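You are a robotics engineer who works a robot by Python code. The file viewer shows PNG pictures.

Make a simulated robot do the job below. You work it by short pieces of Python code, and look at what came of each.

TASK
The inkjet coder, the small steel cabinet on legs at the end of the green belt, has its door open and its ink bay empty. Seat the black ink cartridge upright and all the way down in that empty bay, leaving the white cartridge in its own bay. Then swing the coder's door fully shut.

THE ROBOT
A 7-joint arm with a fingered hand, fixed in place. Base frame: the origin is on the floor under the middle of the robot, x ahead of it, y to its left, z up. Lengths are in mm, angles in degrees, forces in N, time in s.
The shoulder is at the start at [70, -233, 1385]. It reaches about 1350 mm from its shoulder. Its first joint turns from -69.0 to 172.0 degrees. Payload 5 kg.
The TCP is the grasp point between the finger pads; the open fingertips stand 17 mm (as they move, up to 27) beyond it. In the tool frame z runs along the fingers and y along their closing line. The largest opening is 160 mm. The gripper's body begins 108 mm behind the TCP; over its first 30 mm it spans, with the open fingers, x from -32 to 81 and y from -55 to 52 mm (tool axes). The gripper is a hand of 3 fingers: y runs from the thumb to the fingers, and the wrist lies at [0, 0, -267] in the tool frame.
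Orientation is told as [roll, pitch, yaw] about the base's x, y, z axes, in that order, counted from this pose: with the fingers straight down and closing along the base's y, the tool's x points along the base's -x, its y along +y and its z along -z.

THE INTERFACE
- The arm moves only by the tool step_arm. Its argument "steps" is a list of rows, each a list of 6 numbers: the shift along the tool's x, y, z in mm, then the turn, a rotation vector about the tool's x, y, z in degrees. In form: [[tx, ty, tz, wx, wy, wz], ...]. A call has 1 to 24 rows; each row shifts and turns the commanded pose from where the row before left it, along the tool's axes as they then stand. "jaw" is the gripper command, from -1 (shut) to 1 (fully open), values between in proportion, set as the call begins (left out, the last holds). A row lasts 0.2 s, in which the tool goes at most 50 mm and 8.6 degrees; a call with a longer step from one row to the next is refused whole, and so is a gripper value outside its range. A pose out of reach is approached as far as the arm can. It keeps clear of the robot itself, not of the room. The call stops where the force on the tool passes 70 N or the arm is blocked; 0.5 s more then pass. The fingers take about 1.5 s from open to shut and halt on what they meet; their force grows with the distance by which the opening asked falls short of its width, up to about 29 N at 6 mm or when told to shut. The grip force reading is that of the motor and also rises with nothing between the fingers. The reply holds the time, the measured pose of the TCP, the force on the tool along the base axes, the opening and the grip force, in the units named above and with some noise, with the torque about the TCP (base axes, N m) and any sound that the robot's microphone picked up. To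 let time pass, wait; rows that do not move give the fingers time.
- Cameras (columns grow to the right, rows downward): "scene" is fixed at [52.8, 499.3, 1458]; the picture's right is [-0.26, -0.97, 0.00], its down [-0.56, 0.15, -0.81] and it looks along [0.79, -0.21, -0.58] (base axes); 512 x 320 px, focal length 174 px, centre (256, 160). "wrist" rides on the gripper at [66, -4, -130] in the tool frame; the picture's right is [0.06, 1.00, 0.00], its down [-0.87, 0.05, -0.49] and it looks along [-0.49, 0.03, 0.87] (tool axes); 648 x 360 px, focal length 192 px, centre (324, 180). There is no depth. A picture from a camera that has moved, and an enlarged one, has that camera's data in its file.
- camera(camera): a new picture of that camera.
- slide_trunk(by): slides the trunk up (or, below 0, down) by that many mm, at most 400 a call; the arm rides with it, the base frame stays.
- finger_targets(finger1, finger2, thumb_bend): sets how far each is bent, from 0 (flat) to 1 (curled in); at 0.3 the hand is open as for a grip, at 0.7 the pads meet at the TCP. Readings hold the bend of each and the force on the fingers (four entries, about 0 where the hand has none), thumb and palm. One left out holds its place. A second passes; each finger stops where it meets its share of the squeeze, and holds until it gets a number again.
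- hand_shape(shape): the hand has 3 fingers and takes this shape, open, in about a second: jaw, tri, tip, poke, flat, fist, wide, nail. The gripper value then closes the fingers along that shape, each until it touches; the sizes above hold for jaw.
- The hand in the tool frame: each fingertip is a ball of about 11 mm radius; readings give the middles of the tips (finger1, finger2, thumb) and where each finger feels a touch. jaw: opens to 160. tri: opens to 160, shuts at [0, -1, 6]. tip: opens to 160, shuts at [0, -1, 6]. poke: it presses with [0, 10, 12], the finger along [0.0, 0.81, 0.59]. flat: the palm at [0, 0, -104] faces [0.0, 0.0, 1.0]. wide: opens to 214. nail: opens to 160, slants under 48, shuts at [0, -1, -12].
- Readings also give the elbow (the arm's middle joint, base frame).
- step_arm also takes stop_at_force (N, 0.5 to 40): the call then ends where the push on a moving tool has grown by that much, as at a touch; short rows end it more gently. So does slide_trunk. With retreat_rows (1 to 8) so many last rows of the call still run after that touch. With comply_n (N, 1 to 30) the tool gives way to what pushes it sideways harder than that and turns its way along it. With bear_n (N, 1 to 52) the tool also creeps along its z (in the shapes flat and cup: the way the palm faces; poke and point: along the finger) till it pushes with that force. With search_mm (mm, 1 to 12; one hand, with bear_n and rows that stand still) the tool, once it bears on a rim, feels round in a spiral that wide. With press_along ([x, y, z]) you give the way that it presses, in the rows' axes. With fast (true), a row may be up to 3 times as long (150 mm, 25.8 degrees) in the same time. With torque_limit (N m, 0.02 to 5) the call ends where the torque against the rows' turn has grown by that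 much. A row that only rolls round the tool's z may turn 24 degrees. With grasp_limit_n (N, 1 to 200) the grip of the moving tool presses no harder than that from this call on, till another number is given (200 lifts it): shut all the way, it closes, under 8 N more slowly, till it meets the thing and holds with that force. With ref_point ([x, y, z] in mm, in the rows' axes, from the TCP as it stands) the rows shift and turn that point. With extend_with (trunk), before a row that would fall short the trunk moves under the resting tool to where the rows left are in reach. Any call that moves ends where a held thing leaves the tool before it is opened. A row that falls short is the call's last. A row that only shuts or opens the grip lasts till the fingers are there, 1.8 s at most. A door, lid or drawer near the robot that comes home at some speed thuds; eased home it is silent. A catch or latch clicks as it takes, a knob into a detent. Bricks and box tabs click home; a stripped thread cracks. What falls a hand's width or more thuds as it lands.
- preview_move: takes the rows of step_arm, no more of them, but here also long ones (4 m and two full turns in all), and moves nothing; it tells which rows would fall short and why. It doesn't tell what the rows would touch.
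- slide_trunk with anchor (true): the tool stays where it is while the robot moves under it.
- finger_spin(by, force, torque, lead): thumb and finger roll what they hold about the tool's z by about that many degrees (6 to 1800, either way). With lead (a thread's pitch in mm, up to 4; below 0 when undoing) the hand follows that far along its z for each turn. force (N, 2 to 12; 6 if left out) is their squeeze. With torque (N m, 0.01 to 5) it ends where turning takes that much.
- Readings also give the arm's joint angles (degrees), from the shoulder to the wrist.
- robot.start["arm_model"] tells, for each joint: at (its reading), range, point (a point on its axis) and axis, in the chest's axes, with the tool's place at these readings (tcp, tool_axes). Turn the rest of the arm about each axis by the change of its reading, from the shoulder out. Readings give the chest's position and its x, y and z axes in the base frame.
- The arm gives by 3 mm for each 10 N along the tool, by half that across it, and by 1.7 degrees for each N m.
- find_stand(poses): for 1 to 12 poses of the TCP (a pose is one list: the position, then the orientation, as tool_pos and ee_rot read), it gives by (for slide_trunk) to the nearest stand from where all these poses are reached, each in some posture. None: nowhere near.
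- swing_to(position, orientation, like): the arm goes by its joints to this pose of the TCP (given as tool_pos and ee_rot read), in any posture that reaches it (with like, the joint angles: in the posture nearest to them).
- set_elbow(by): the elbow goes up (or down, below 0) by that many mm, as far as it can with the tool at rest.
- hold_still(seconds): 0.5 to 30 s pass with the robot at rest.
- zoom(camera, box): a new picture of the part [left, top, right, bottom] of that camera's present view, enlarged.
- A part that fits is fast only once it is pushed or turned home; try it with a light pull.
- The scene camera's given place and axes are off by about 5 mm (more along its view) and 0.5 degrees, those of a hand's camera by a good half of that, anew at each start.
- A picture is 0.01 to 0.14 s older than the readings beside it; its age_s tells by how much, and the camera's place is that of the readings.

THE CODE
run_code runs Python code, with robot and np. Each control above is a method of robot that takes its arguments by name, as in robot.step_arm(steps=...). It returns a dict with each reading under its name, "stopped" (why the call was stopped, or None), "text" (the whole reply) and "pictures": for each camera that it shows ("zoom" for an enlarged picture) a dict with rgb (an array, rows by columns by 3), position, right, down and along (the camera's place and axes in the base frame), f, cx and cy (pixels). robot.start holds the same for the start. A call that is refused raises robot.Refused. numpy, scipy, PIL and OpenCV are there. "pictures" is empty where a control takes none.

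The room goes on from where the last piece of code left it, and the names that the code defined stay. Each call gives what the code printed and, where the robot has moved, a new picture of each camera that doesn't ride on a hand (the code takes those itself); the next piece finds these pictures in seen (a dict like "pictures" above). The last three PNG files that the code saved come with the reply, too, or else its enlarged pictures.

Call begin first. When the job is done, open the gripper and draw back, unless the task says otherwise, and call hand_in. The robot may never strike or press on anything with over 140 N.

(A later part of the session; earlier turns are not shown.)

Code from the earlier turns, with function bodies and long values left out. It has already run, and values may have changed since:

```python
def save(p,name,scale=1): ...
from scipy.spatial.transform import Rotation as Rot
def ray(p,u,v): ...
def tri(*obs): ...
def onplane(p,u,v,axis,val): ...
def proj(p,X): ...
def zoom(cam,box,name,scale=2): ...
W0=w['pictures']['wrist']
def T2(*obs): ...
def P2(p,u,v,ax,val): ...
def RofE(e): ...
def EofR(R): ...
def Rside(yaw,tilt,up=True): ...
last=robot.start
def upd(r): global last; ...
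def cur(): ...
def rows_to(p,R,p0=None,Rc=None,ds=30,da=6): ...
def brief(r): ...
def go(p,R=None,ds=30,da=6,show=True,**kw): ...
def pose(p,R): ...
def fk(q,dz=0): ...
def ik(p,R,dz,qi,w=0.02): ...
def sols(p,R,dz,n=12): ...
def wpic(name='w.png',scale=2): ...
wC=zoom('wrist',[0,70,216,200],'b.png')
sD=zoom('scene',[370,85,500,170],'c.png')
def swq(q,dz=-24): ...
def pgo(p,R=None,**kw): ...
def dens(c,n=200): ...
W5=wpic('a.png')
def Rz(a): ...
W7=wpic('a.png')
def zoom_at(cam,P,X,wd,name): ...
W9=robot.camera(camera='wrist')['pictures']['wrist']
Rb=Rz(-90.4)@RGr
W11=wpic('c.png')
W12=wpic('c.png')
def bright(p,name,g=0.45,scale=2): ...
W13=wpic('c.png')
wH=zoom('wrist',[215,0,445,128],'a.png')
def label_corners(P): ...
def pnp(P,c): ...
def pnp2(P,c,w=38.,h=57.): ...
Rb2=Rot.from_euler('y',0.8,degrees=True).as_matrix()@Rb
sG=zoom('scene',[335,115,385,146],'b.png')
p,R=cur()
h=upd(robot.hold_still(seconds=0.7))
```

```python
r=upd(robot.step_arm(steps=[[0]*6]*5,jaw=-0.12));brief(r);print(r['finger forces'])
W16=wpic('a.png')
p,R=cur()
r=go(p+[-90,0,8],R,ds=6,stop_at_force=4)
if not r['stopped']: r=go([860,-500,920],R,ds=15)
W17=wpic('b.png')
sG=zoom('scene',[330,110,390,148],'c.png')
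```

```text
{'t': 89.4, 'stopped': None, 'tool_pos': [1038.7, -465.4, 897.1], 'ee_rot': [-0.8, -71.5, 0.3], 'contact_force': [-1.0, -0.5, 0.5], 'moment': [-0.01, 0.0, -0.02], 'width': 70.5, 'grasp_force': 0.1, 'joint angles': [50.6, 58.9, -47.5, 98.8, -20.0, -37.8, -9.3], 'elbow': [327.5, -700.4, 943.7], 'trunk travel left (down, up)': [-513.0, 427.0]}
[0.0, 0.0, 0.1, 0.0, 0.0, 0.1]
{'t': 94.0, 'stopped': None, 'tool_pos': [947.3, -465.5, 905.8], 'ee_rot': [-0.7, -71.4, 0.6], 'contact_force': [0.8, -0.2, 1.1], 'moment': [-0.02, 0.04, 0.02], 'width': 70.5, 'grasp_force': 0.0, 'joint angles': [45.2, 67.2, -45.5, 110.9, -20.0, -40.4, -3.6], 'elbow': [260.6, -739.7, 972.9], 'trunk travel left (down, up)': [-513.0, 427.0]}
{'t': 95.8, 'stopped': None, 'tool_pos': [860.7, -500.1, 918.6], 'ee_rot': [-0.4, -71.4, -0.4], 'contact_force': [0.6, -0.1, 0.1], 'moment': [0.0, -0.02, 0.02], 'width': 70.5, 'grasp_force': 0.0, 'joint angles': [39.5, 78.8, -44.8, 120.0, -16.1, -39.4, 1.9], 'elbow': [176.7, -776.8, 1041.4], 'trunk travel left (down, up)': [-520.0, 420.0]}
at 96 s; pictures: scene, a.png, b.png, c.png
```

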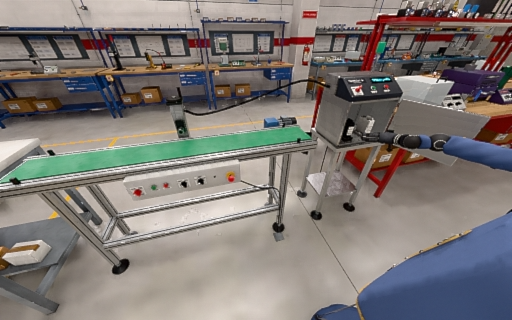

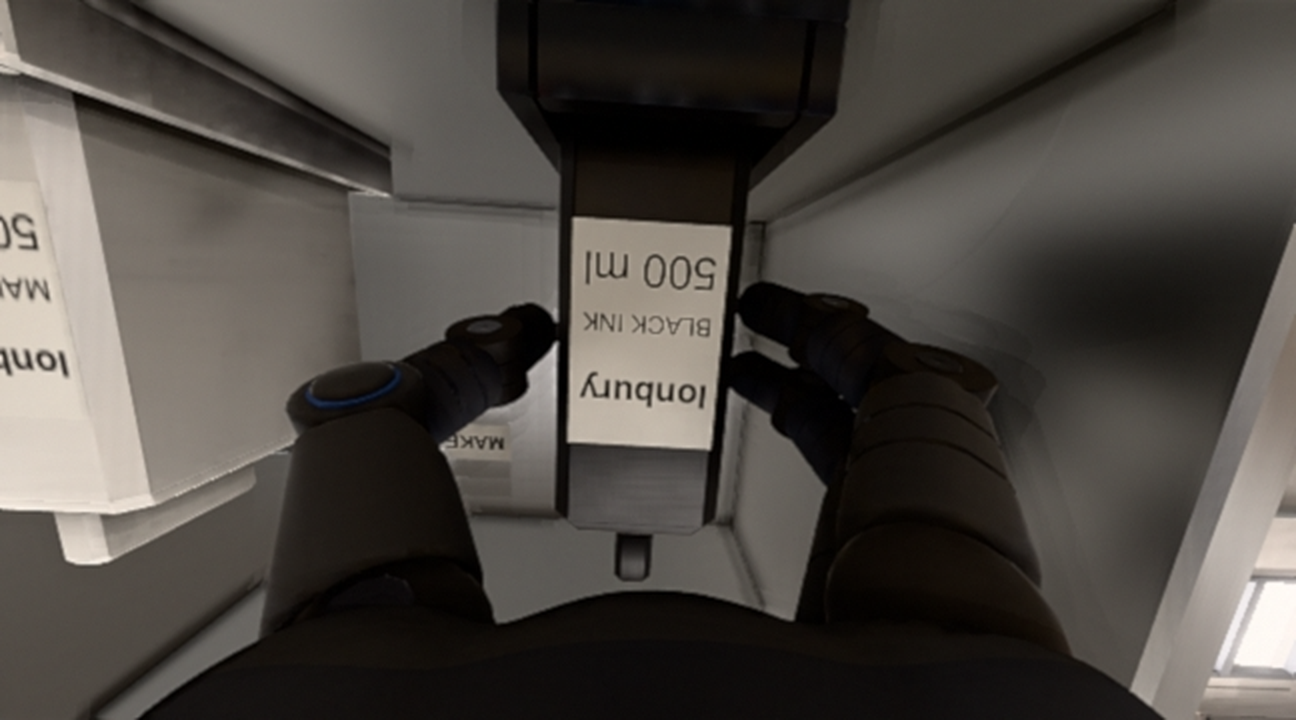

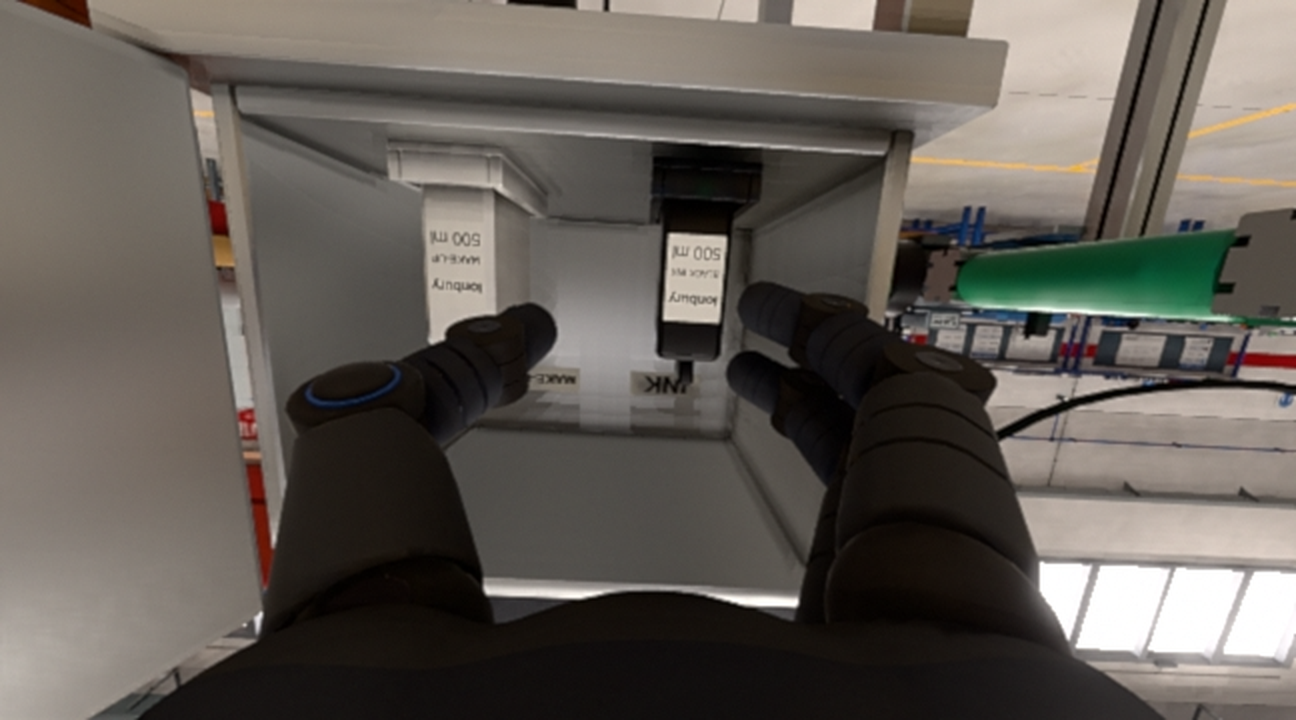

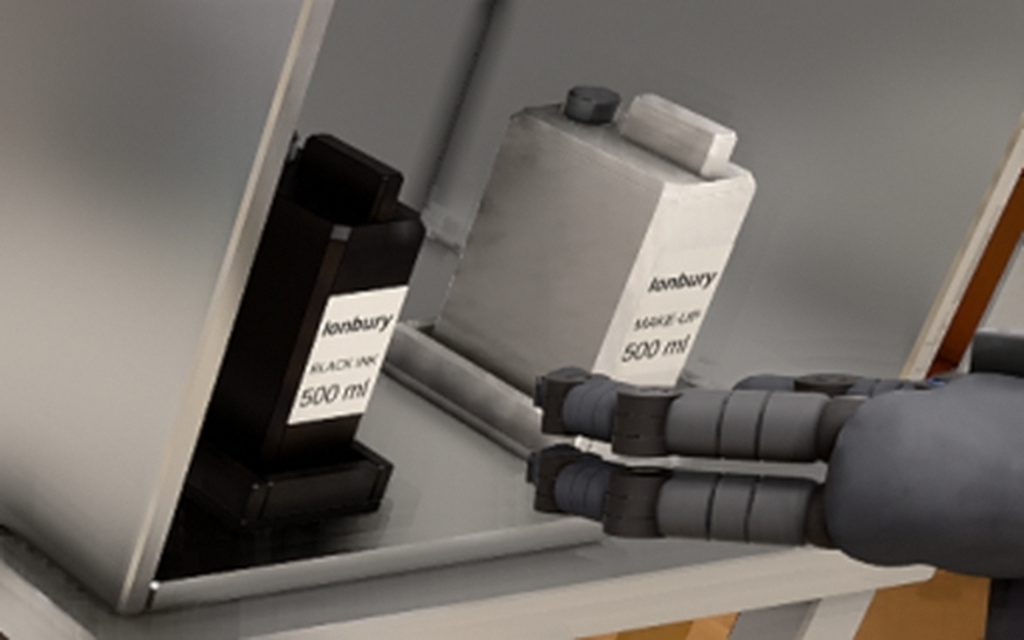

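```python
wI=zoom('wrist',[180,60,400,182],'a.png');bright(wI,'a.png',0.75)
print('black 500',T2((W17,696,252),(sG,334,394)),'white 500',T2((W17,455,238),(sG,655,348)))
print('black Ionbury',T2((W17,694,299),(sG,357,325)),'white',T2((W17,457,286),(sG,683,282)))
print(pnp2(W16,[(573,217),(731,226),(711,450),(568,443)]))
```

```text
black 500 (array([ 996. , -467.9,  871.9]), [0.3, 0.3]) white 500 (array([ 995.2, -636.1,  873.2]), [0.6, 0.6])
black Ionbury (array([ 995.6, -466.8,  904.9]), [0.7, 0.7]) white (array([ 994.3, -635.4,  905.9]), [0.6, 0.6])
(array([ 990.9, -465.3,  889.9]), array([-0.5, -1.2,  0.4]), np.float64(0.12974147038937645))
at 96 s; pictures: a.png
```

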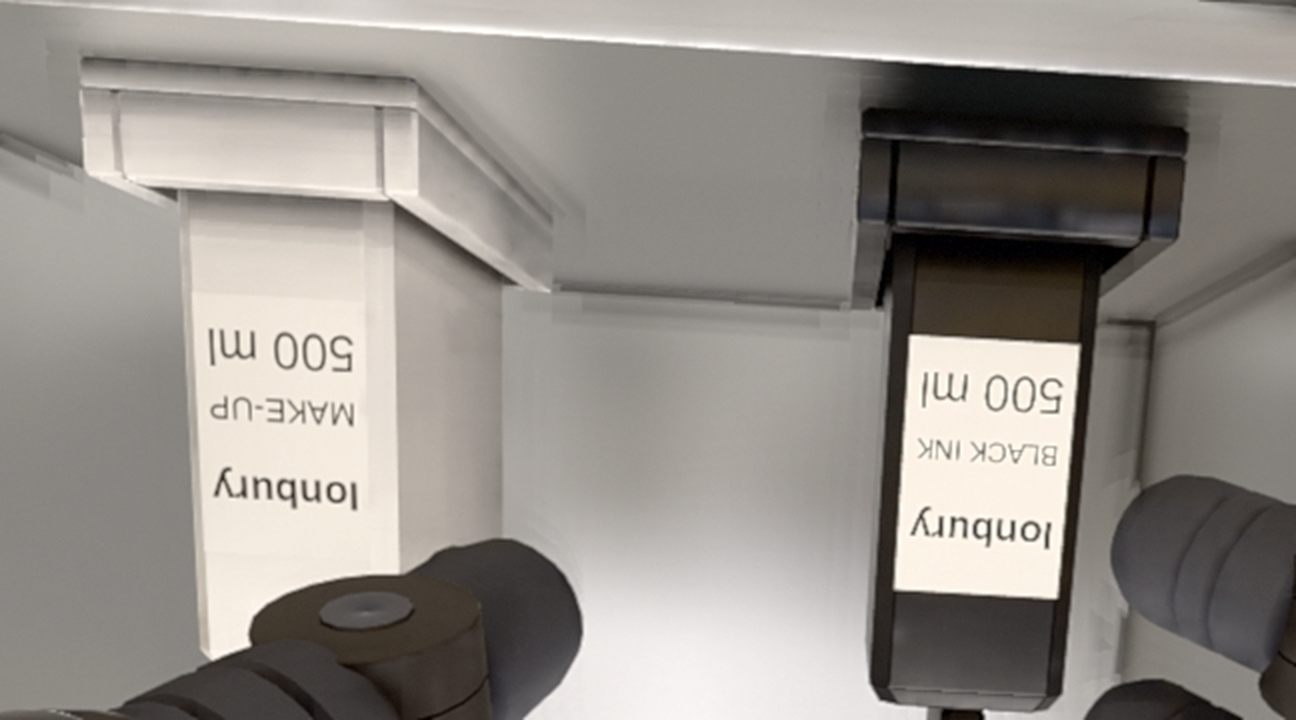

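```python
print('door hinge side bottom',T2((W17,188,68),(sD,120,420)),T2((W17,188,68),(wC,117,115)))
print('door hinge side top',T2((W7,201,415),(sD,268,108)),T2((W17,262,612),(W7,201,415)))
print('outer bottom',T2((sD,628,610),(W0,93,177)))
r=pgo([780,-520,1000],Rside(0,20,False),ds=25)
r=upd(robot.slide_trunk(by=250));brief(r)
r=pgo([720,-640,1260],Rside(0,55,False),ds=25)
W18=wpic('a.png')
```

```text
door hinge side bottom (array([ 923.6, -728. ,  810.3]), [2.4, 2.4]) (array([ 936.4, -738.7,  803.5]), [0.4, 0.4])
door hinge side top (array([ 931. , -737.5, 1118.1]), [0.3, 0.3]) (array([ 929.2, -734.5, 1117.1]), [0.3, 0.3])
outer bottom (array([ 565.2, -870.8,  807.2]), [3.2, 3.2])
{'t': 97.3, 'stopped': None, 'tool_pos': [780.3, -518.8, 1000.2], 'ee_rot': [-0.4, -70.0, 0.4], 'contact_force': [0.2, -0.4, 0.6], 'moment': [0.02, 0.02, -0.01], 'width': 70.6, 'grasp_force': 0.0, 'joint angles': [41.6, 90.9, -40.6, 128.6, -25.8, -35.0, 15.7], 'elbow': [104.6, -795.3, 1134.8], 'trunk travel left (down, up)': [-520.0, 420.0]}
{'t': 100.7, 'stopped': None, 'tool_pos': [780.1, -519.4, 1250.0], 'ee_rot': [-0.4, -69.9, 0.4], 'contact_force': [0.1, 0.6, -1.5], 'moment': [0.03, -0.01, -0.03], 'width': 70.6, 'grasp_force': 0.0, 'joint angles': [43.9, 90.9, -43.7, 128.6, -24.9, -35.3, 15.2], 'elbow': [98.7, -793.1, 1389.8], 'trunk travel left (down, up)': [-770.0, 170.0]}
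{'t': 102.9, 'stopped': None, 'tool_pos': [720.1, -638.9, 1260.9], 'ee_rot': [0.0, -35.0, 0.4], 'contact_force': [0.4, -0.8, -0.9], 'moment': [-0.04, -0.02, 0.0], 'width': 70.6, 'grasp_force': 0.0, 'joint angles': [60.9, 82.9, -33.8, 110.9, -84.9, -8.8, 23.5], 'elbow': [162.9, -785.4, 1371.5], 'trunk travel left (down, up)': [-770.0, 170.0]}
at 103 s; pictures: scene, a.png
```

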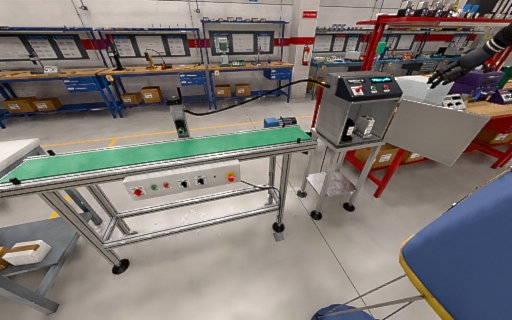

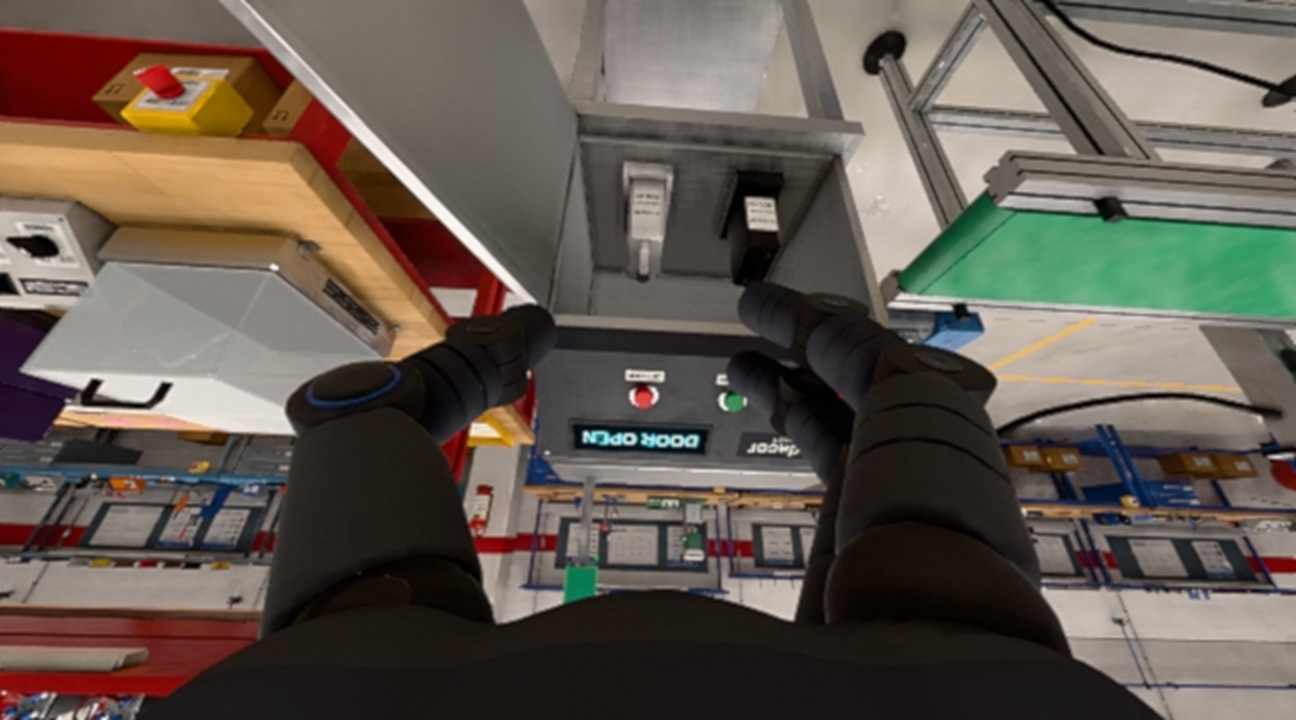

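```python
print('bench corner',P2(W18,300,147,2,900),P2(W18,0,127,2,900),'estop',P2(W18,155,78,2,850))
print('door top',P2(W18,225,0,2,1118),P2(W18,520,295,2,1118))
r=pgo([560,-980,1260],Rside(0,55,False),ds=25)
W19=wpic('a.png')
```

```text
bench corner [  933.7 -1070.4   900. ] [  937.  -1425.3   900. ] estop [  894.3 -1229.    850. ]
door top [ 688.6 -832.6 1118. ] [ 904.4 -755.2 1118. ]
{'t': 106.6, 'stopped': None, 'tool_pos': [558.1, -979.9, 1259.2], 'ee_rot': [0.2, -34.9, -0.1], 'contact_force': [0.5, -0.7, 0.1], 'moment': [-0.01, -0.02, -0.02], 'width': 70.6, 'grasp_force': 0.1, 'joint angles': [56.2, 106.9, -48.3, 84.9, -65.1, 17.7, -11.2], 'elbow': [-29.9, -777.1, 1487.2], 'trunk travel left (down, up)': [-777.0, 163.0]}
at 107 s; pictures: scene, a.png
```

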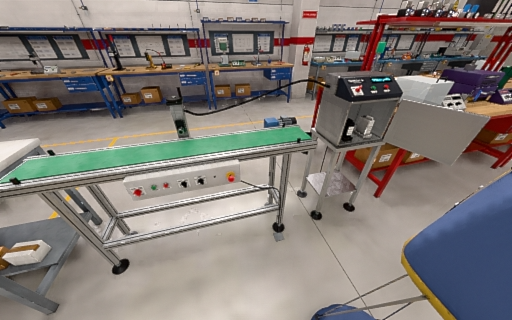

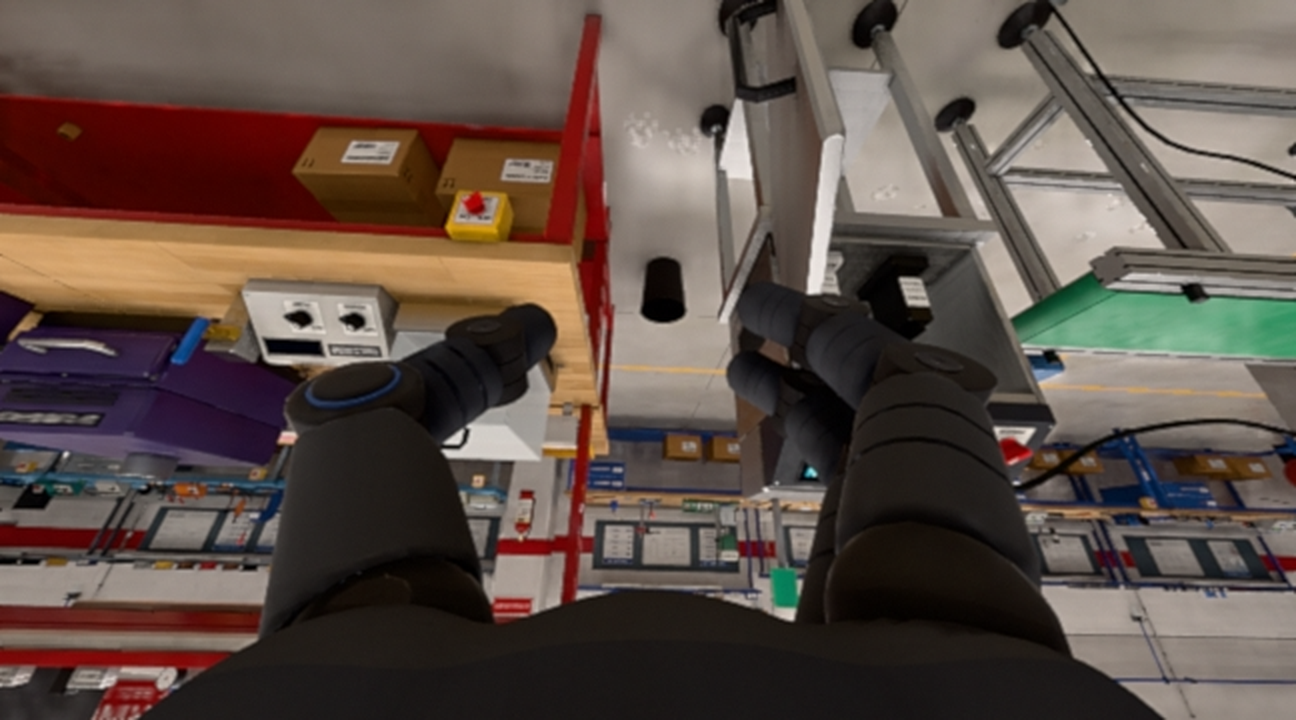

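```python
wJ=zoom('wrist',[280,0,540,144],'a.png')
print('top inner corner',T2((W19,843,137),(sD,925,245)))
print('top outer corner',P2(W19,826,140,2,1118),'inner',P2(W19,843,137,2,1118))
print('top outer further',P2(W19,807,285,2,1118),'inner',P2(W19,823,285,2,1118))
print('sD top',P2(sD,925,245,2,1118),P2(sD,268,108,2,1118))
for zz in (1000,1020,1040): print('handle top',zz,P2(W19,795,85,2,zz),P2(W19,742,95,2,zz))
sH=zoom('scene',[385,90,415,109],'b.png')
print('right wall',P2(W17,214,85,0,957),P2(W17,236,87,0,957),'left wall',P2(W17,912,132,0,957),P2(W17,892,132,0,957))
print('left wall bottom',T2((W17,912,132),(W9,986,47)),T2((W17,912,132),(sG,118,608)))
print('right wall bottom',T2((W17,214,85),(sD,105,412)),T2((W17,214,85),(wC,135,153)))
```

```text
top inner corner (array([ 564.3, -873.8, 1119.5]), [0.2, 0.2])
top outer corner [ 567.4 -881.7 1118. ] inner [ 565.  -873.1 1118. ]
top outer further [ 698.3 -836.3 1118. ] inner [ 697.1 -822.6 1118. ]
sD top [ 566.9 -880.4 1118. ] [ 931.2 -738.3 1118. ]
handle top 1000 [ 602.6 -869.4 1000. ] [ 612.8 -908.5 1000. ]
handle top 1020 [ 592.1 -876.3 1020. ] [ 601.6 -913.  1020. ]
handle top 1040 [ 581.5 -883.3 1040. ] [ 590.4 -917.5 1040. ]
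right wall [ 957.  -748.4  802.4] [ 957.  -736.4  802.6] left wall [ 957.  -354.2  801.2] [ 957.  -365.7  801.9]
left wall bottom (array([ 958.9, -353.1,  800.4]), [0.0, 0.0]) (array([ 958.4, -353.7,  801.4]), [0.7, 0.7])
right wall bottom (array([ 948.1, -739.5,  806. ]), [0.2, 0.2]) (array([ 955.6, -746. ,  802.6]), [0.9, 0.9])
at 107 s; pictures: a.png, b.png
```

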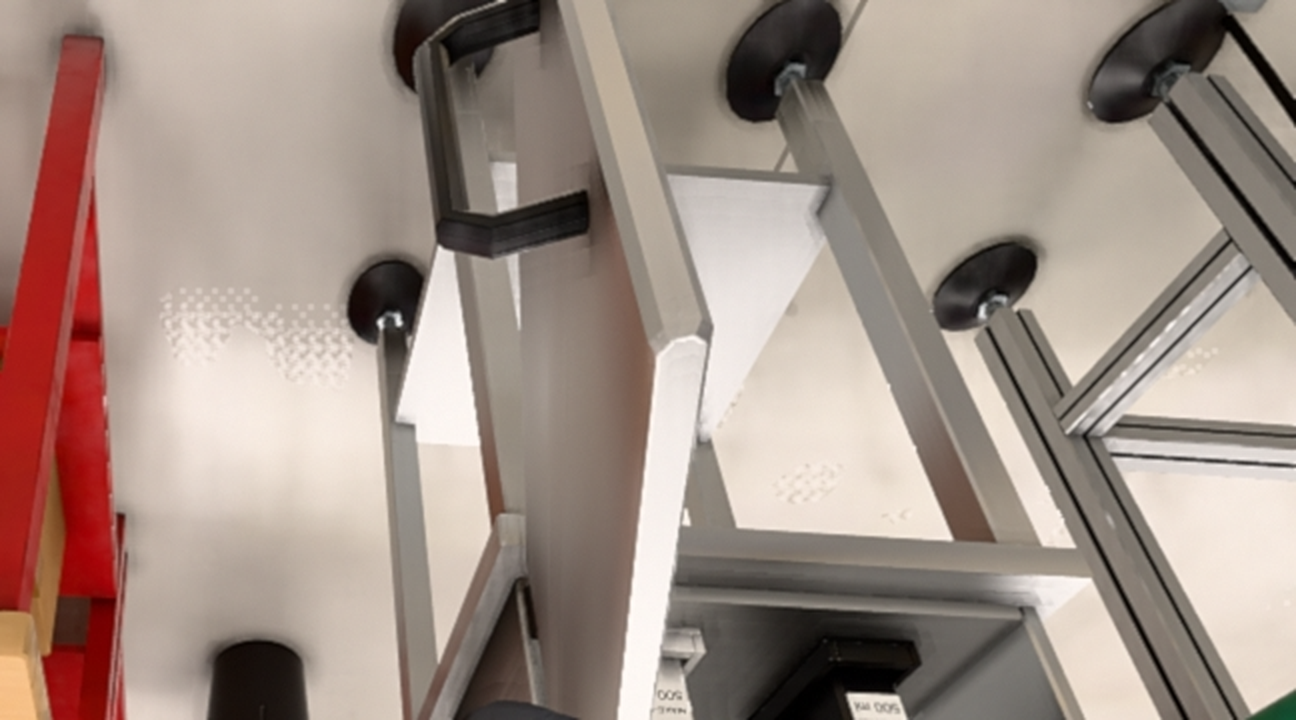

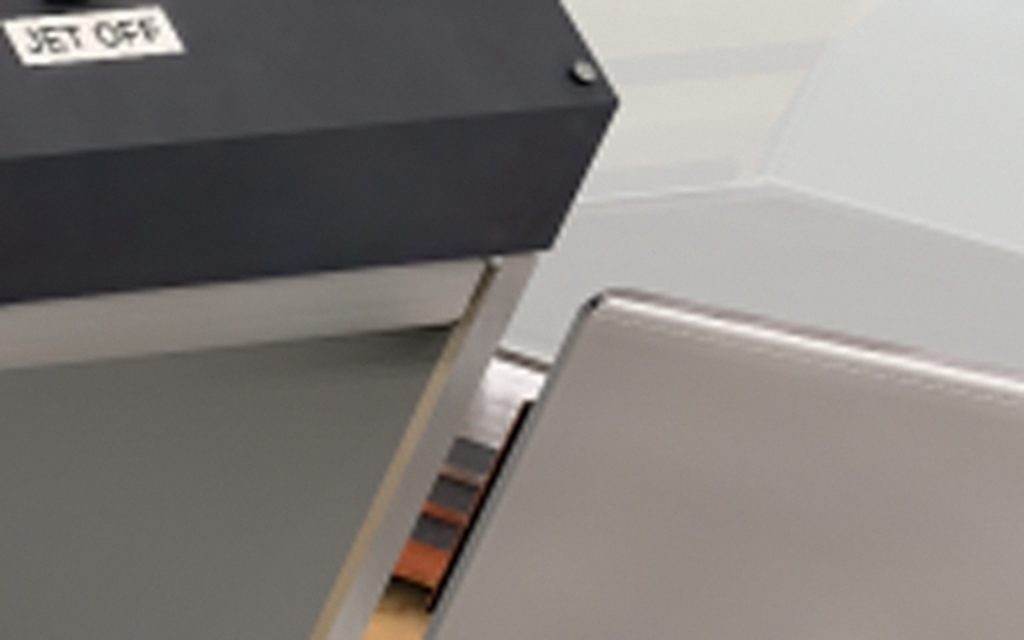

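```python
Hg=np.array([940.,-750])
def door_pose(th,rad=300,zc=1075,off=0):
    # th: opening angle; off: extra stand-off from the outer face
    a=np.radians(90+th);d=np.array([np.cos(a),np.sin(a),0]);n=np.array([np.cos(a-np.pi/2),np.sin(a-np.pi/2),0])
    s=np.clip(th/110,0,1.2)
    yaw=np.radians(th*0.45);tilt=np.radians(28+ (62-28)*s)
    zt=np.array([np.cos(yaw)*np.cos(tilt),np.sin(yaw)*np.cos(tilt),-np.sin(tilt)])
    xt=-(n-zt*(n@zt));xt/=np.linalg.norm(xt)
    R=np.column_stack([xt,np.cross(zt,xt),zt])
    tips=np.array([[15,11,6],[-15,11,6],[0,-12,5.]])
    lead=max((R@t)@n for t in tips)+11
    p=np.r_[Hg,zc]+rad*d-n*(lead+off)
    return p,R,n
q=np.array(last['joint angles'])
for th in (118,110,95,80,65,50,35,20,10,0):
    p,R,n=door_pose(th);q,e=ik(p,R,0,q);print(th,p,EofR(R),q,round(e,1),'elbow',fk(q,0)[2][3],'wrist',fk(q,0)[2][5])
```

```text
118 [ 687.7 -914.5 1075. ] [-23.7  -9.7 122.2] [-39.1 121.2 -16.7  65.2  -5.4  59.6 -88.9] 0.0 elbow [ 275.9 -719.5 1580.4] wrist [  618.6 -1006.3  1315.7]
110 [ 667.3 -878.  1075. ] [-25.4 -12.1 115.7] [-29.3 119.6 -21.2  74.5  -8.3  53.4 -84.2] 0.0 elbow [ 231.1 -728.2 1599.5] wrist [ 585.9 -973.1 1310.5]
95 [ 643.5 -803.2 1075. ] [-28.2 -17.1 104. ] [-13.5 117.7 -29.6  89.6  -9.6  41.9 -72.1] 0.0 elbow [ 159.2 -739.1 1615.3] wrist [ 537.8 -900.7 1299.6]
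80 [ 639.8 -724.6 1075. ] [-30.4 -22.7  92.7] [ -3.2 116.7 -35.1 102.   -8.1  29.6 -58.3] 0.0 elbow [ 114.1 -744.9 1615.6] wrist [ 509.1 -819.4 1287.3]
65 [ 656.8 -647.6 1075. ] [-32.  -28.7  81.7] [  1.2 114.5 -35.2 111.6  -7.5  16.3 -44.9] 0.0 elbow [  96.7 -753.5 1598.2] wrist [ 501.3 -734.5 1273.5]
50 [ 693.3 -577.3 1075. ] [-32.5 -35.4  70.2] [  0.4 108.8 -28.3 117.8 -10.6   1.8 -32.6] 0.0 elbow [ 102.3 -770.6 1549.7] wrist [ 514.4 -651.3 1258.5]
35 [ 747.  -518.9 1075. ] [-31.2 -42.9  57.4] [-18.2 105.2  -6.7 120.3 -10.9 -12.4 -18.6] 0.0 elbow [ 150.5 -776.5 1508.8] wrist [ 547.  -575.2 1242.2]
20 [ 814.3 -476.5 1075. ] [-25.7 -51.4  40.6] [-40.7 114.8   9.8 118.8  -1.2 -24.6   1.1] 0.0 elbow [ 255.9 -740.5 1543.6] wrist [ 596.3 -510.9 1224.9]
10 [ 864.3 -458.7 1075. ] [-16.9 -57.3  24.4] [-49.7 120.   17.2 115.7   1.  -31.4  15.2] 0.0 elbow [ 315.5 -713.9 1545.5] wrist [ 636.6 -476.6 1212.8]
0 [ 916.7 -450.  1075. ] [  0. -62.   0.] [-56.9 124.2  23.9 111.1   0.7 -36.9  30.5] 0.0 elbow [ 364.  -689.3 1535.3] wrist [ 681.2 -449.9 1200.3]
at 107 s; pictures: none, as the robot has not moved
```

```python
p,R,n=door_pose(110,off=40)
r=pgo(p+[0,0,150],R,ds=20,da=5,jaw=-0.95)
if r: r=pgo(p,R,ds=10,stop_at_force=5)
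print(r['fingertips'])
W20=wpic('a.png')
sI=zoom('scene',[372,50,512,170],'b.png')
def arc_rows(ths,**kw):
    p0,Rc=cur();rows=[]
    for th in ths:
        p,R,n=door_pose(th,**kw);rows+=rows_to(p,R,p0,Rc,ds=45,da=8);p0,Rc=p,R
    return rows
print(robot.preview_move(steps=arc_rows(np.arange(110,-1,-5.5)))['text'])
```

```text
{'t': 112.2, 'stopped': None, 'tool_pos': [683.1, -915.7, 1225.7], 'ee_rot': [-25.5, -12.0, 115.4], 'contact_force': [0.1, 0.1, -0.8], 'moment': [0.04, -0.02, -0.01], 'width': 3.0, 'grasp_force': 0.1, 'joint angles': [-24.2, 118.0, -2.7, 62.4, -53.3, 59.6, -113.1], 'elbow': [208.5, -732.7, 1603.9], 'trunk travel left (down, up)': [-771.0, 169.0]}
{'t': 119.3, 'stopped': None, 'tool_pos': [679.1, -915.1, 1073.9], 'ee_rot': [-25.6, -12.2, 116.0], 'contact_force': [-0.2, 0.0, -0.3], 'moment': [-0.02, 0.0, 0.02], 'width': 3.0, 'grasp_force': 0.0, 'joint angles': [-33.8, 110.9, 2.1, 65.1, -44.2, 52.1, -110.4], 'elbow': [212.7, -755.4, 1529.5], 'trunk travel left (down, up)': [-771.0, 169.0]}
[[14.7, 11.7, 5.9], [-14.5, 11.4, 6.4], [-0.2, -13.8, 5.4]]
every row is in reach
fingertips at the last pose, as now bent (base frame): [[917.0, -440.0, 1057.0], [932.0, -440.0, 1083.0], [924.0, -466.0, 1071.0]]
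at 119 s; pictures: scene, a.png, b.png
```

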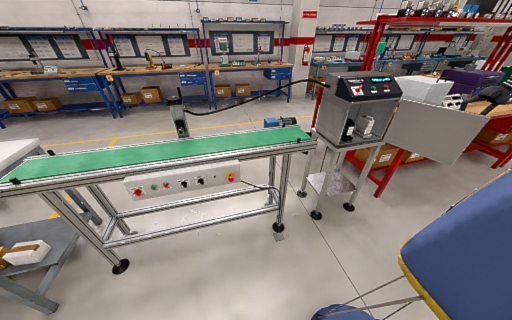

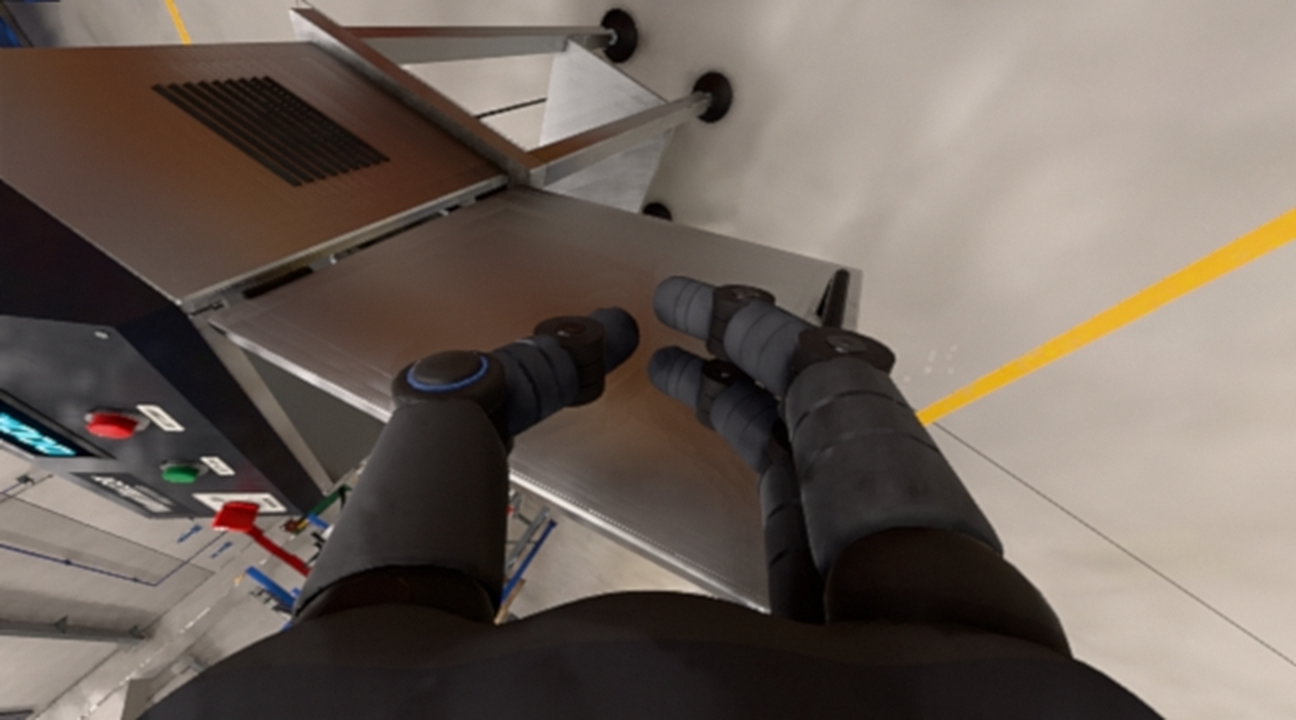

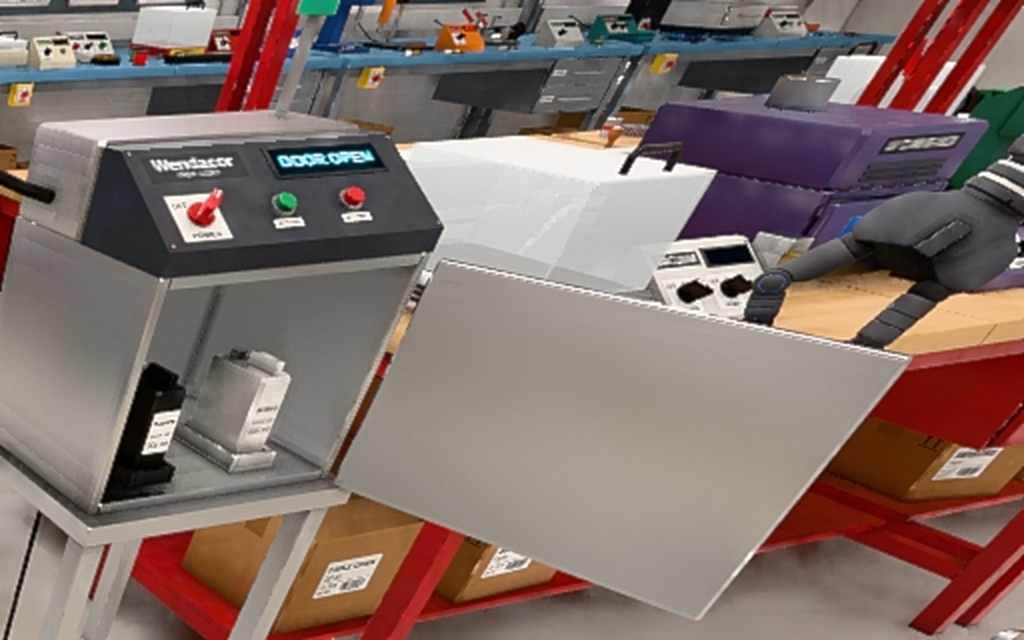

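```python
def arc(ths,f=12,**kw):
    rows=arc_rows(ths,**kw)
    assert len(rows)<=24
    r=upd(robot.step_arm(steps=rows,stop_at_force=f));brief(r);print(r['finger forces'],[l for l in r['text'].split('\n') if 'sound' in l.lower() or 'heard' in l.lower()]);return r
r=arc([110,106,102,98,94,90,86,82,78,74,70])
W21=wpic('a.png')
sI=zoom('scene',[310,50,490,170],'b.png')
```

```text
{'t': 130.5, 'stopped': None, 'tool_pos': [650.0, -673.3, 1074.8], 'ee_rot': [-31.4, -26.3, 85.2], 'contact_force': [0.3, -0.8, -1.1], 'moment': [-0.01, 0.03, 0.01], 'width': 3.0, 'grasp_force': 0.0, 'joint angles': [-25.8, 73.4, 40.0, 106.3, -70.1, 5.5, -70.8], 'elbow': [36.6, -777.6, 1244.1], 'trunk travel left (down, up)': [-771.0, 169.0]}
[0.0, 0.0, 0.0, 0.0, 0.1, 0.1] []
at 130 s; pictures: scene, a.png, b.png
```

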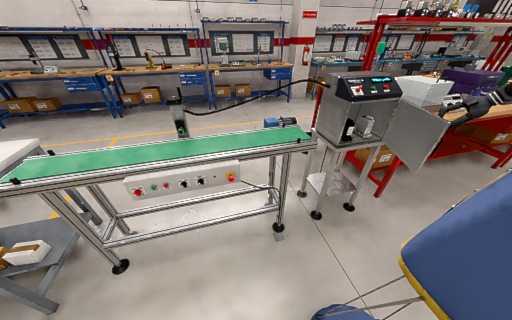

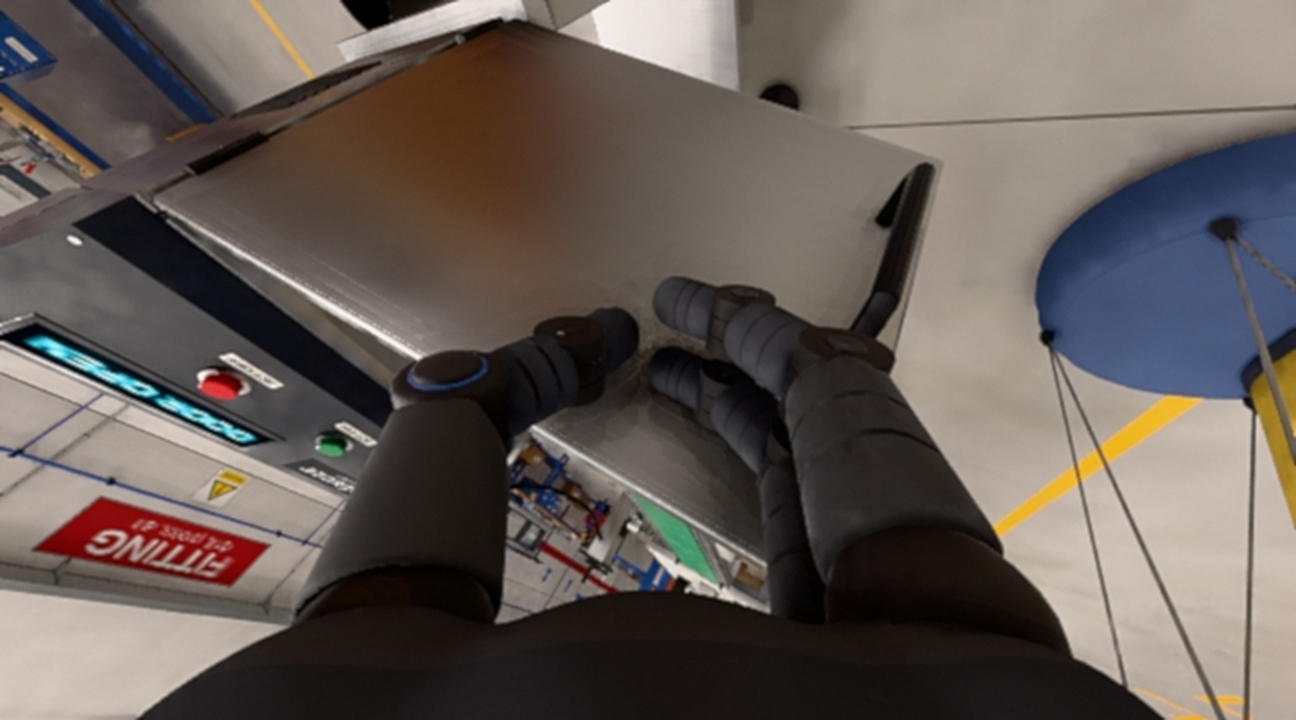

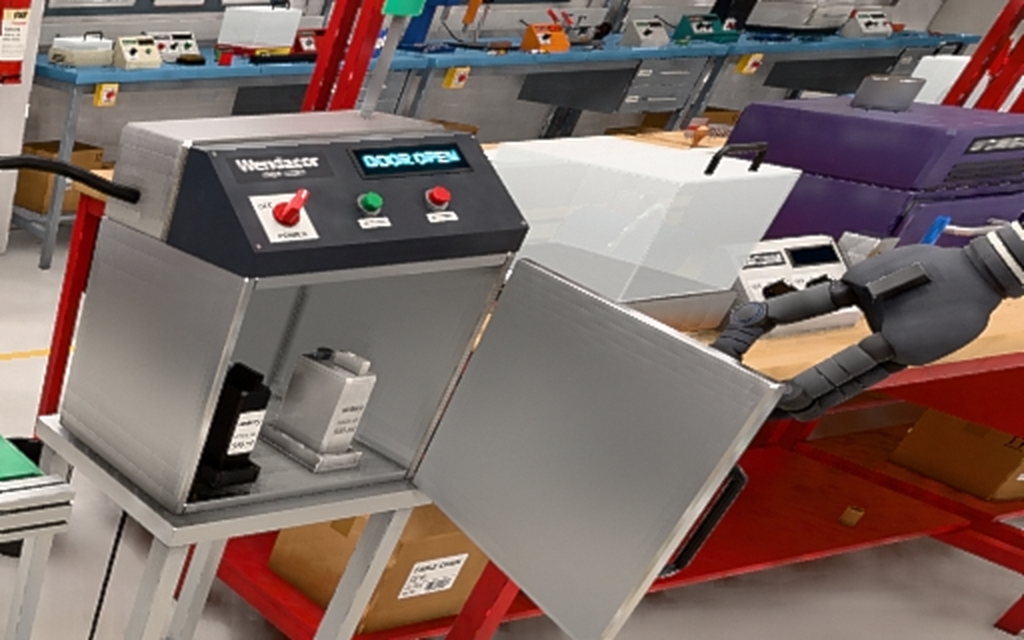

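```python
ths=np.arange(66,7,-3.6)
print(robot.preview_move(steps=arc_rows(ths))['text'])
r=arc(ths)
W22=wpic('a.png')
sI=zoom('scene',[300,60,440,160],'b.png')
```

```text
every row is in reach
fingertips at the last pose, as now bent (base frame): [[870.0, -448.0, 1058.0], [885.0, -442.0, 1083.0], [880.0, -471.0, 1075.0]]
{'t': 144.0, 'stopped': None, 'tool_pos': [874.7, -458.5, 1074.3], 'ee_rot': [-14.7, -58.1, 20.9], 'contact_force': [-0.9, 0.3, -0.8], 'moment': [-0.01, -0.01, -0.01], 'width': 3.2, 'grasp_force': 0.1, 'joint angles': [21.3, 57.2, -13.2, 114.4, -45.0, -41.1, -14.0], 'elbow': [216.5, -699.8, 1107.3], 'trunk travel left (down, up)': [-771.0, 169.0]}
[0.0, 0.1, 0.0, 0.1, 0.0, 0.0] []
at 144 s; pictures: scene, a.png, b.png
```

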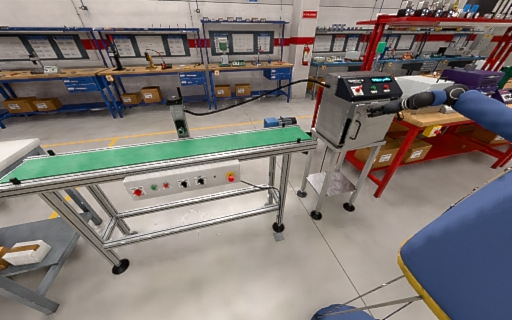

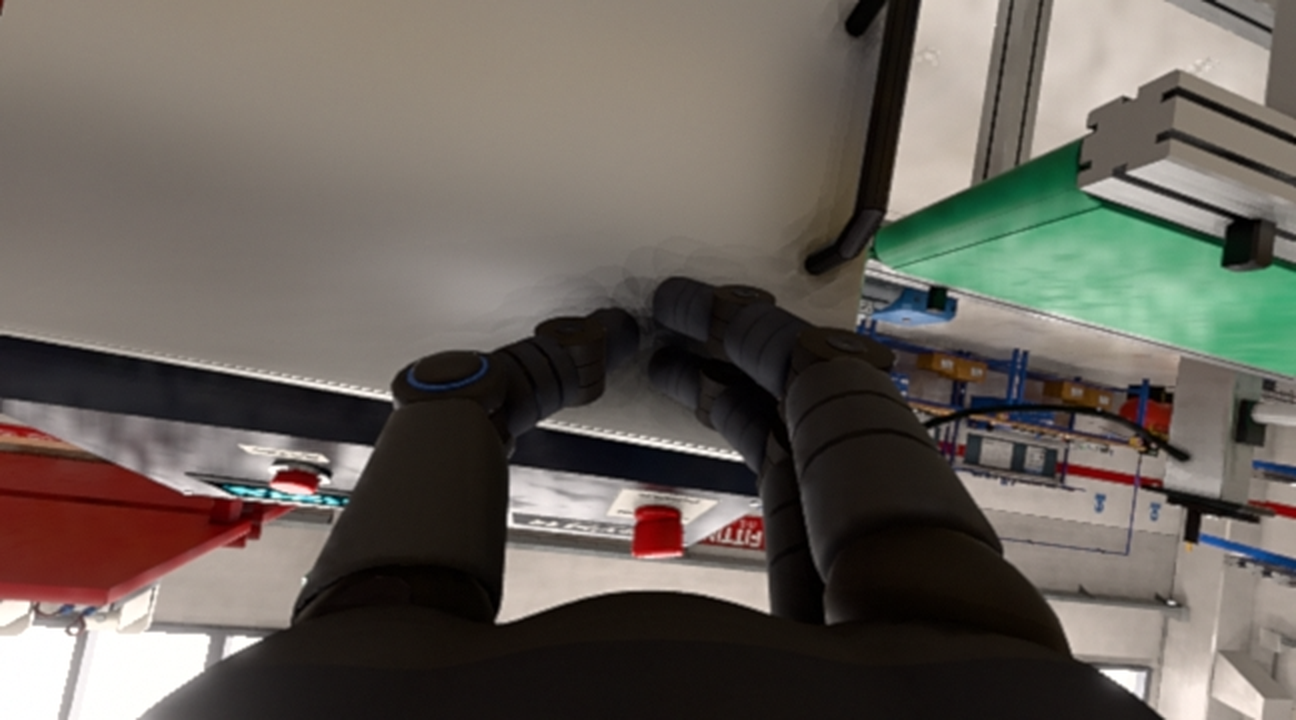

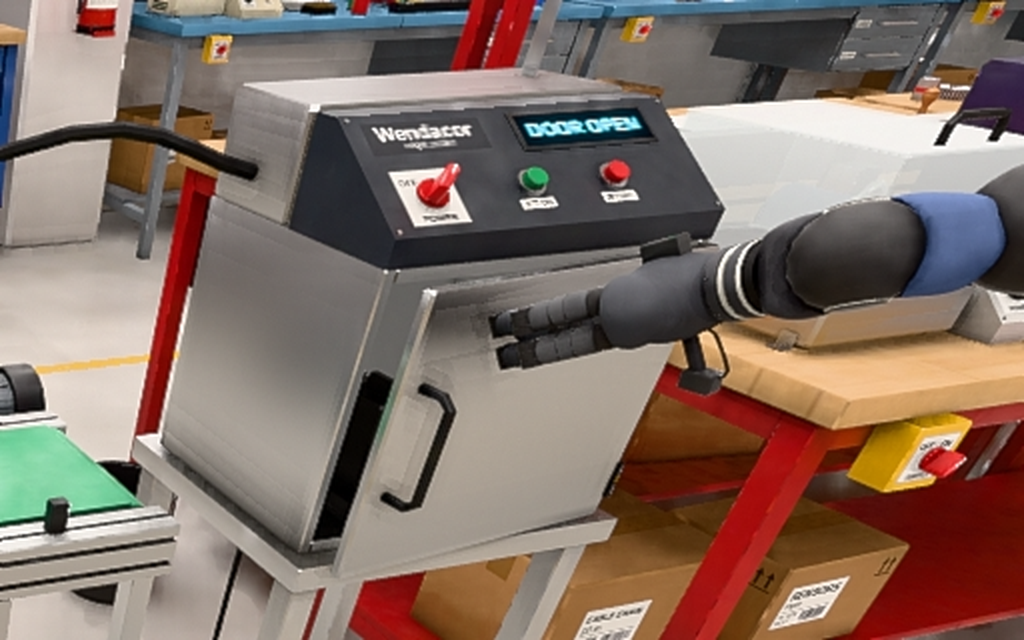

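```python
p,R,n=door_pose(3)
r=go(p,R,ds=4,da=1,stop_at_force=10)
print(r['text'][:200])
if not r['stopped']:
    r=go(p+[32,1,0],R,ds=1.5,stop_at_force=10)
print(r['text'])
sI=zoom('scene',[310,65,420,160],'b.png')
```

```text
{'t': 146.0, 'stopped': None, 'tool_pos': [899.9, -450.2, 1076.1], 'ee_rot': [-6.0, -60.9, 8.2], 'contact_force': [-0.5, 0.2, 0.2], 'moment': [-0.01, 0.01, 0.03], 'width': 3.2, 'grasp_force': 0.1, 'joint angles': [22.9, 53.3, -13.9, 112.6, -42.1, -45.1, -12.0], 'elbow': [235.2, -675.7, 1080.4], 'trunk travel left (down, up)': [-771.0, 169.0]}
t: 146.0
tool_pos: [899.9, -450.2, 1076.1]
ee_rot: [-6.0, -60.9, 8.2]
contact_force: [-0.5, 0.2, 0.2]
moment: [-0.01, 0.01, 0.03]
width: 3.2
grasp_force: 0.1
shape: jaw
bend: [0.69, 0.69, 0.69]
finger
{'t': 148.6, 'stopped': "stopped in row 10: the force on the tool changed by as much as was asked; the commanded pose now lies on the row's line, as far along as the tool got", 'tool_pos': [909.1, -450.6, 1075.5], 'ee_rot': [-6.1, -61.0, 8.6], 'contact_force': [-4.8, -0.2, -0.1], 'moment': [0.02, -0.02, 0.04], 'width': 3.3, 'grasp_force': 0.0, 'joint angles': [23.8, 52.7, -14.4, 111.4, -41.7, -44.9, -13.1], 'elbow': [245.4, -672.3, 1081.6], 'trunk travel left (down, up)': [-773.0, 167.0]}
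t: 148.6
tool_pos: [909.1, -450.6, 1075.5]
ee_rot: [-6.1, -61.0, 8.6]
contact_force: [-4.8, -0.2, -0.1]
moment: [0.02, -0.02, 0.04]
width: 3.3
grasp_force: 0.0
shape: jaw
bend: [0.69, 0.7, 0.69]
finger forces: [0.0, 4.4, 0.1, 0.0, 0.0, 0.0]
fingertips: [[14.7, 11.7, 5.9], [-14.5, 11.4, 6.4], [-0.2, -13.8, 5.4]]
touch: [-, [-20.3, 9.0, 18.9], -]
joint angles: [23.8, 52.7, -14.4, 111.4, -41.7, -44.9, -13.1]
elbow: [245.4, -672.3, 1081.6]
joints allow a turn about the tool's z of: [250.0, -170.0]
trunk travel left (down, up): [-773.0, 167.0]
chest position: [4.8, -7.2, 1382.3]
chest axes: [[1.0, 0.0002, -0.0029], [-0.0001, 1.0, 0.0053], [0.0029, -0.0053, 1.0]]
stopped in row 10: the force on the tool changed by as much as was asked; the commanded pose now lies on the row's line, as far along as the tool got
at 149 s; pictures: scene, b.png
```

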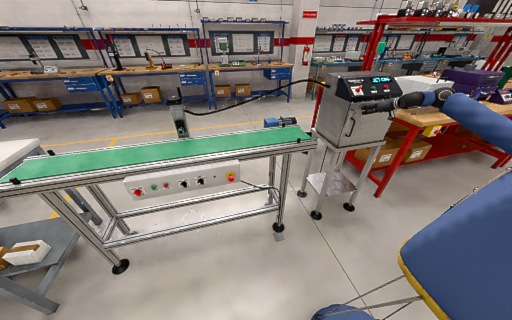

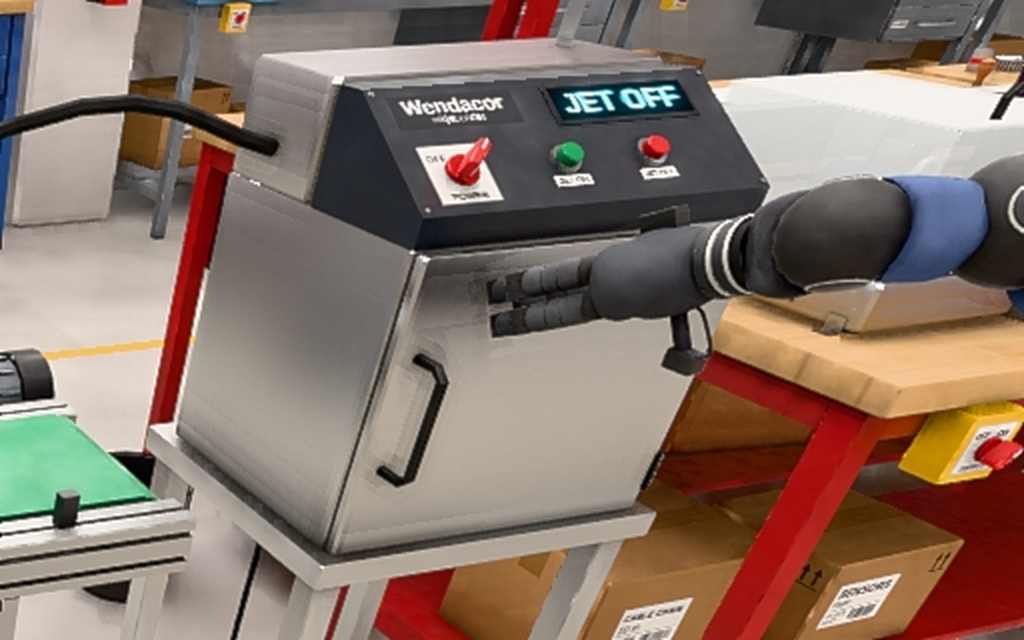

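```python
sJ=zoom('scene',[335,95,375,150],'a.png',3)
p,R=cur()
r=go(p+[14,0,0],R,ds=0.8,stop_at_force=15)
print(r['text'])
sK=zoom('scene',[335,95,375,150],'b.png',3)
```

```text
{'t': 151.1, 'stopped': "stopped in row 10: the force on the tool changed by as much as was asked; the commanded pose now lies on the row's line, as far along as the tool got", 'tool_pos': [908.4, -449.8, 1076.0], 'ee_rot': [-6.3, -61.0, 8.9], 'contact_force': [-8.1, -1.2, -1.9], 'moment': [0.0, -0.02, 0.1], 'width': 2.9, 'grasp_force': 0.1, 'joint angles': [23.8, 52.8, -14.5, 111.4, -41.8, -44.7, -13.2], 'elbow': [246.2, -673.6, 1079.5], 'trunk travel left (down, up)': [-773.0, 167.0]}
t: 151.1
tool_pos: [908.4, -449.8, 1076.0]
ee_rot: [-6.3, -61.0, 8.9]
contact_force: [-8.1, -1.2, -1.9]
moment: [0.0, -0.02, 0.1]
width: 2.9
grasp_force: 0.1
shape: jaw
bend: [0.69, 0.69, 0.69]
finger forces: [0.0, 8.0, 0.0, 0.0, 0.1, 0.0]
fingertips: [[14.7, 11.7, 5.9], [-14.9, 13.5, 7.0], [-0.2, -13.8, 5.4]]
touch: [-, [-21.2, 11.2, 19.2], -]
joint angles: [23.8, 52.8, -14.5, 111.4, -41.8, -44.7, -13.2]
elbow: [246.2, -673.6, 1079.5]
joints allow a turn about the tool's z of: [250.0, -170.0]
trunk travel left (down, up): [-773.0, 167.0]
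chest position: [3.6, -6.8, 1383.3]
chest axes: [[1.0, 0.0002, -0.0025], [-0.0002, 1.0, 0.0054], [0.0026, -0.0054, 1.0]]
stopped in row 10: the force on the tool changed by as much as was asked; the commanded pose now lies on the row's line, as far along as the tool got
at 151 s; pictures: scene, a.png, b.png
```

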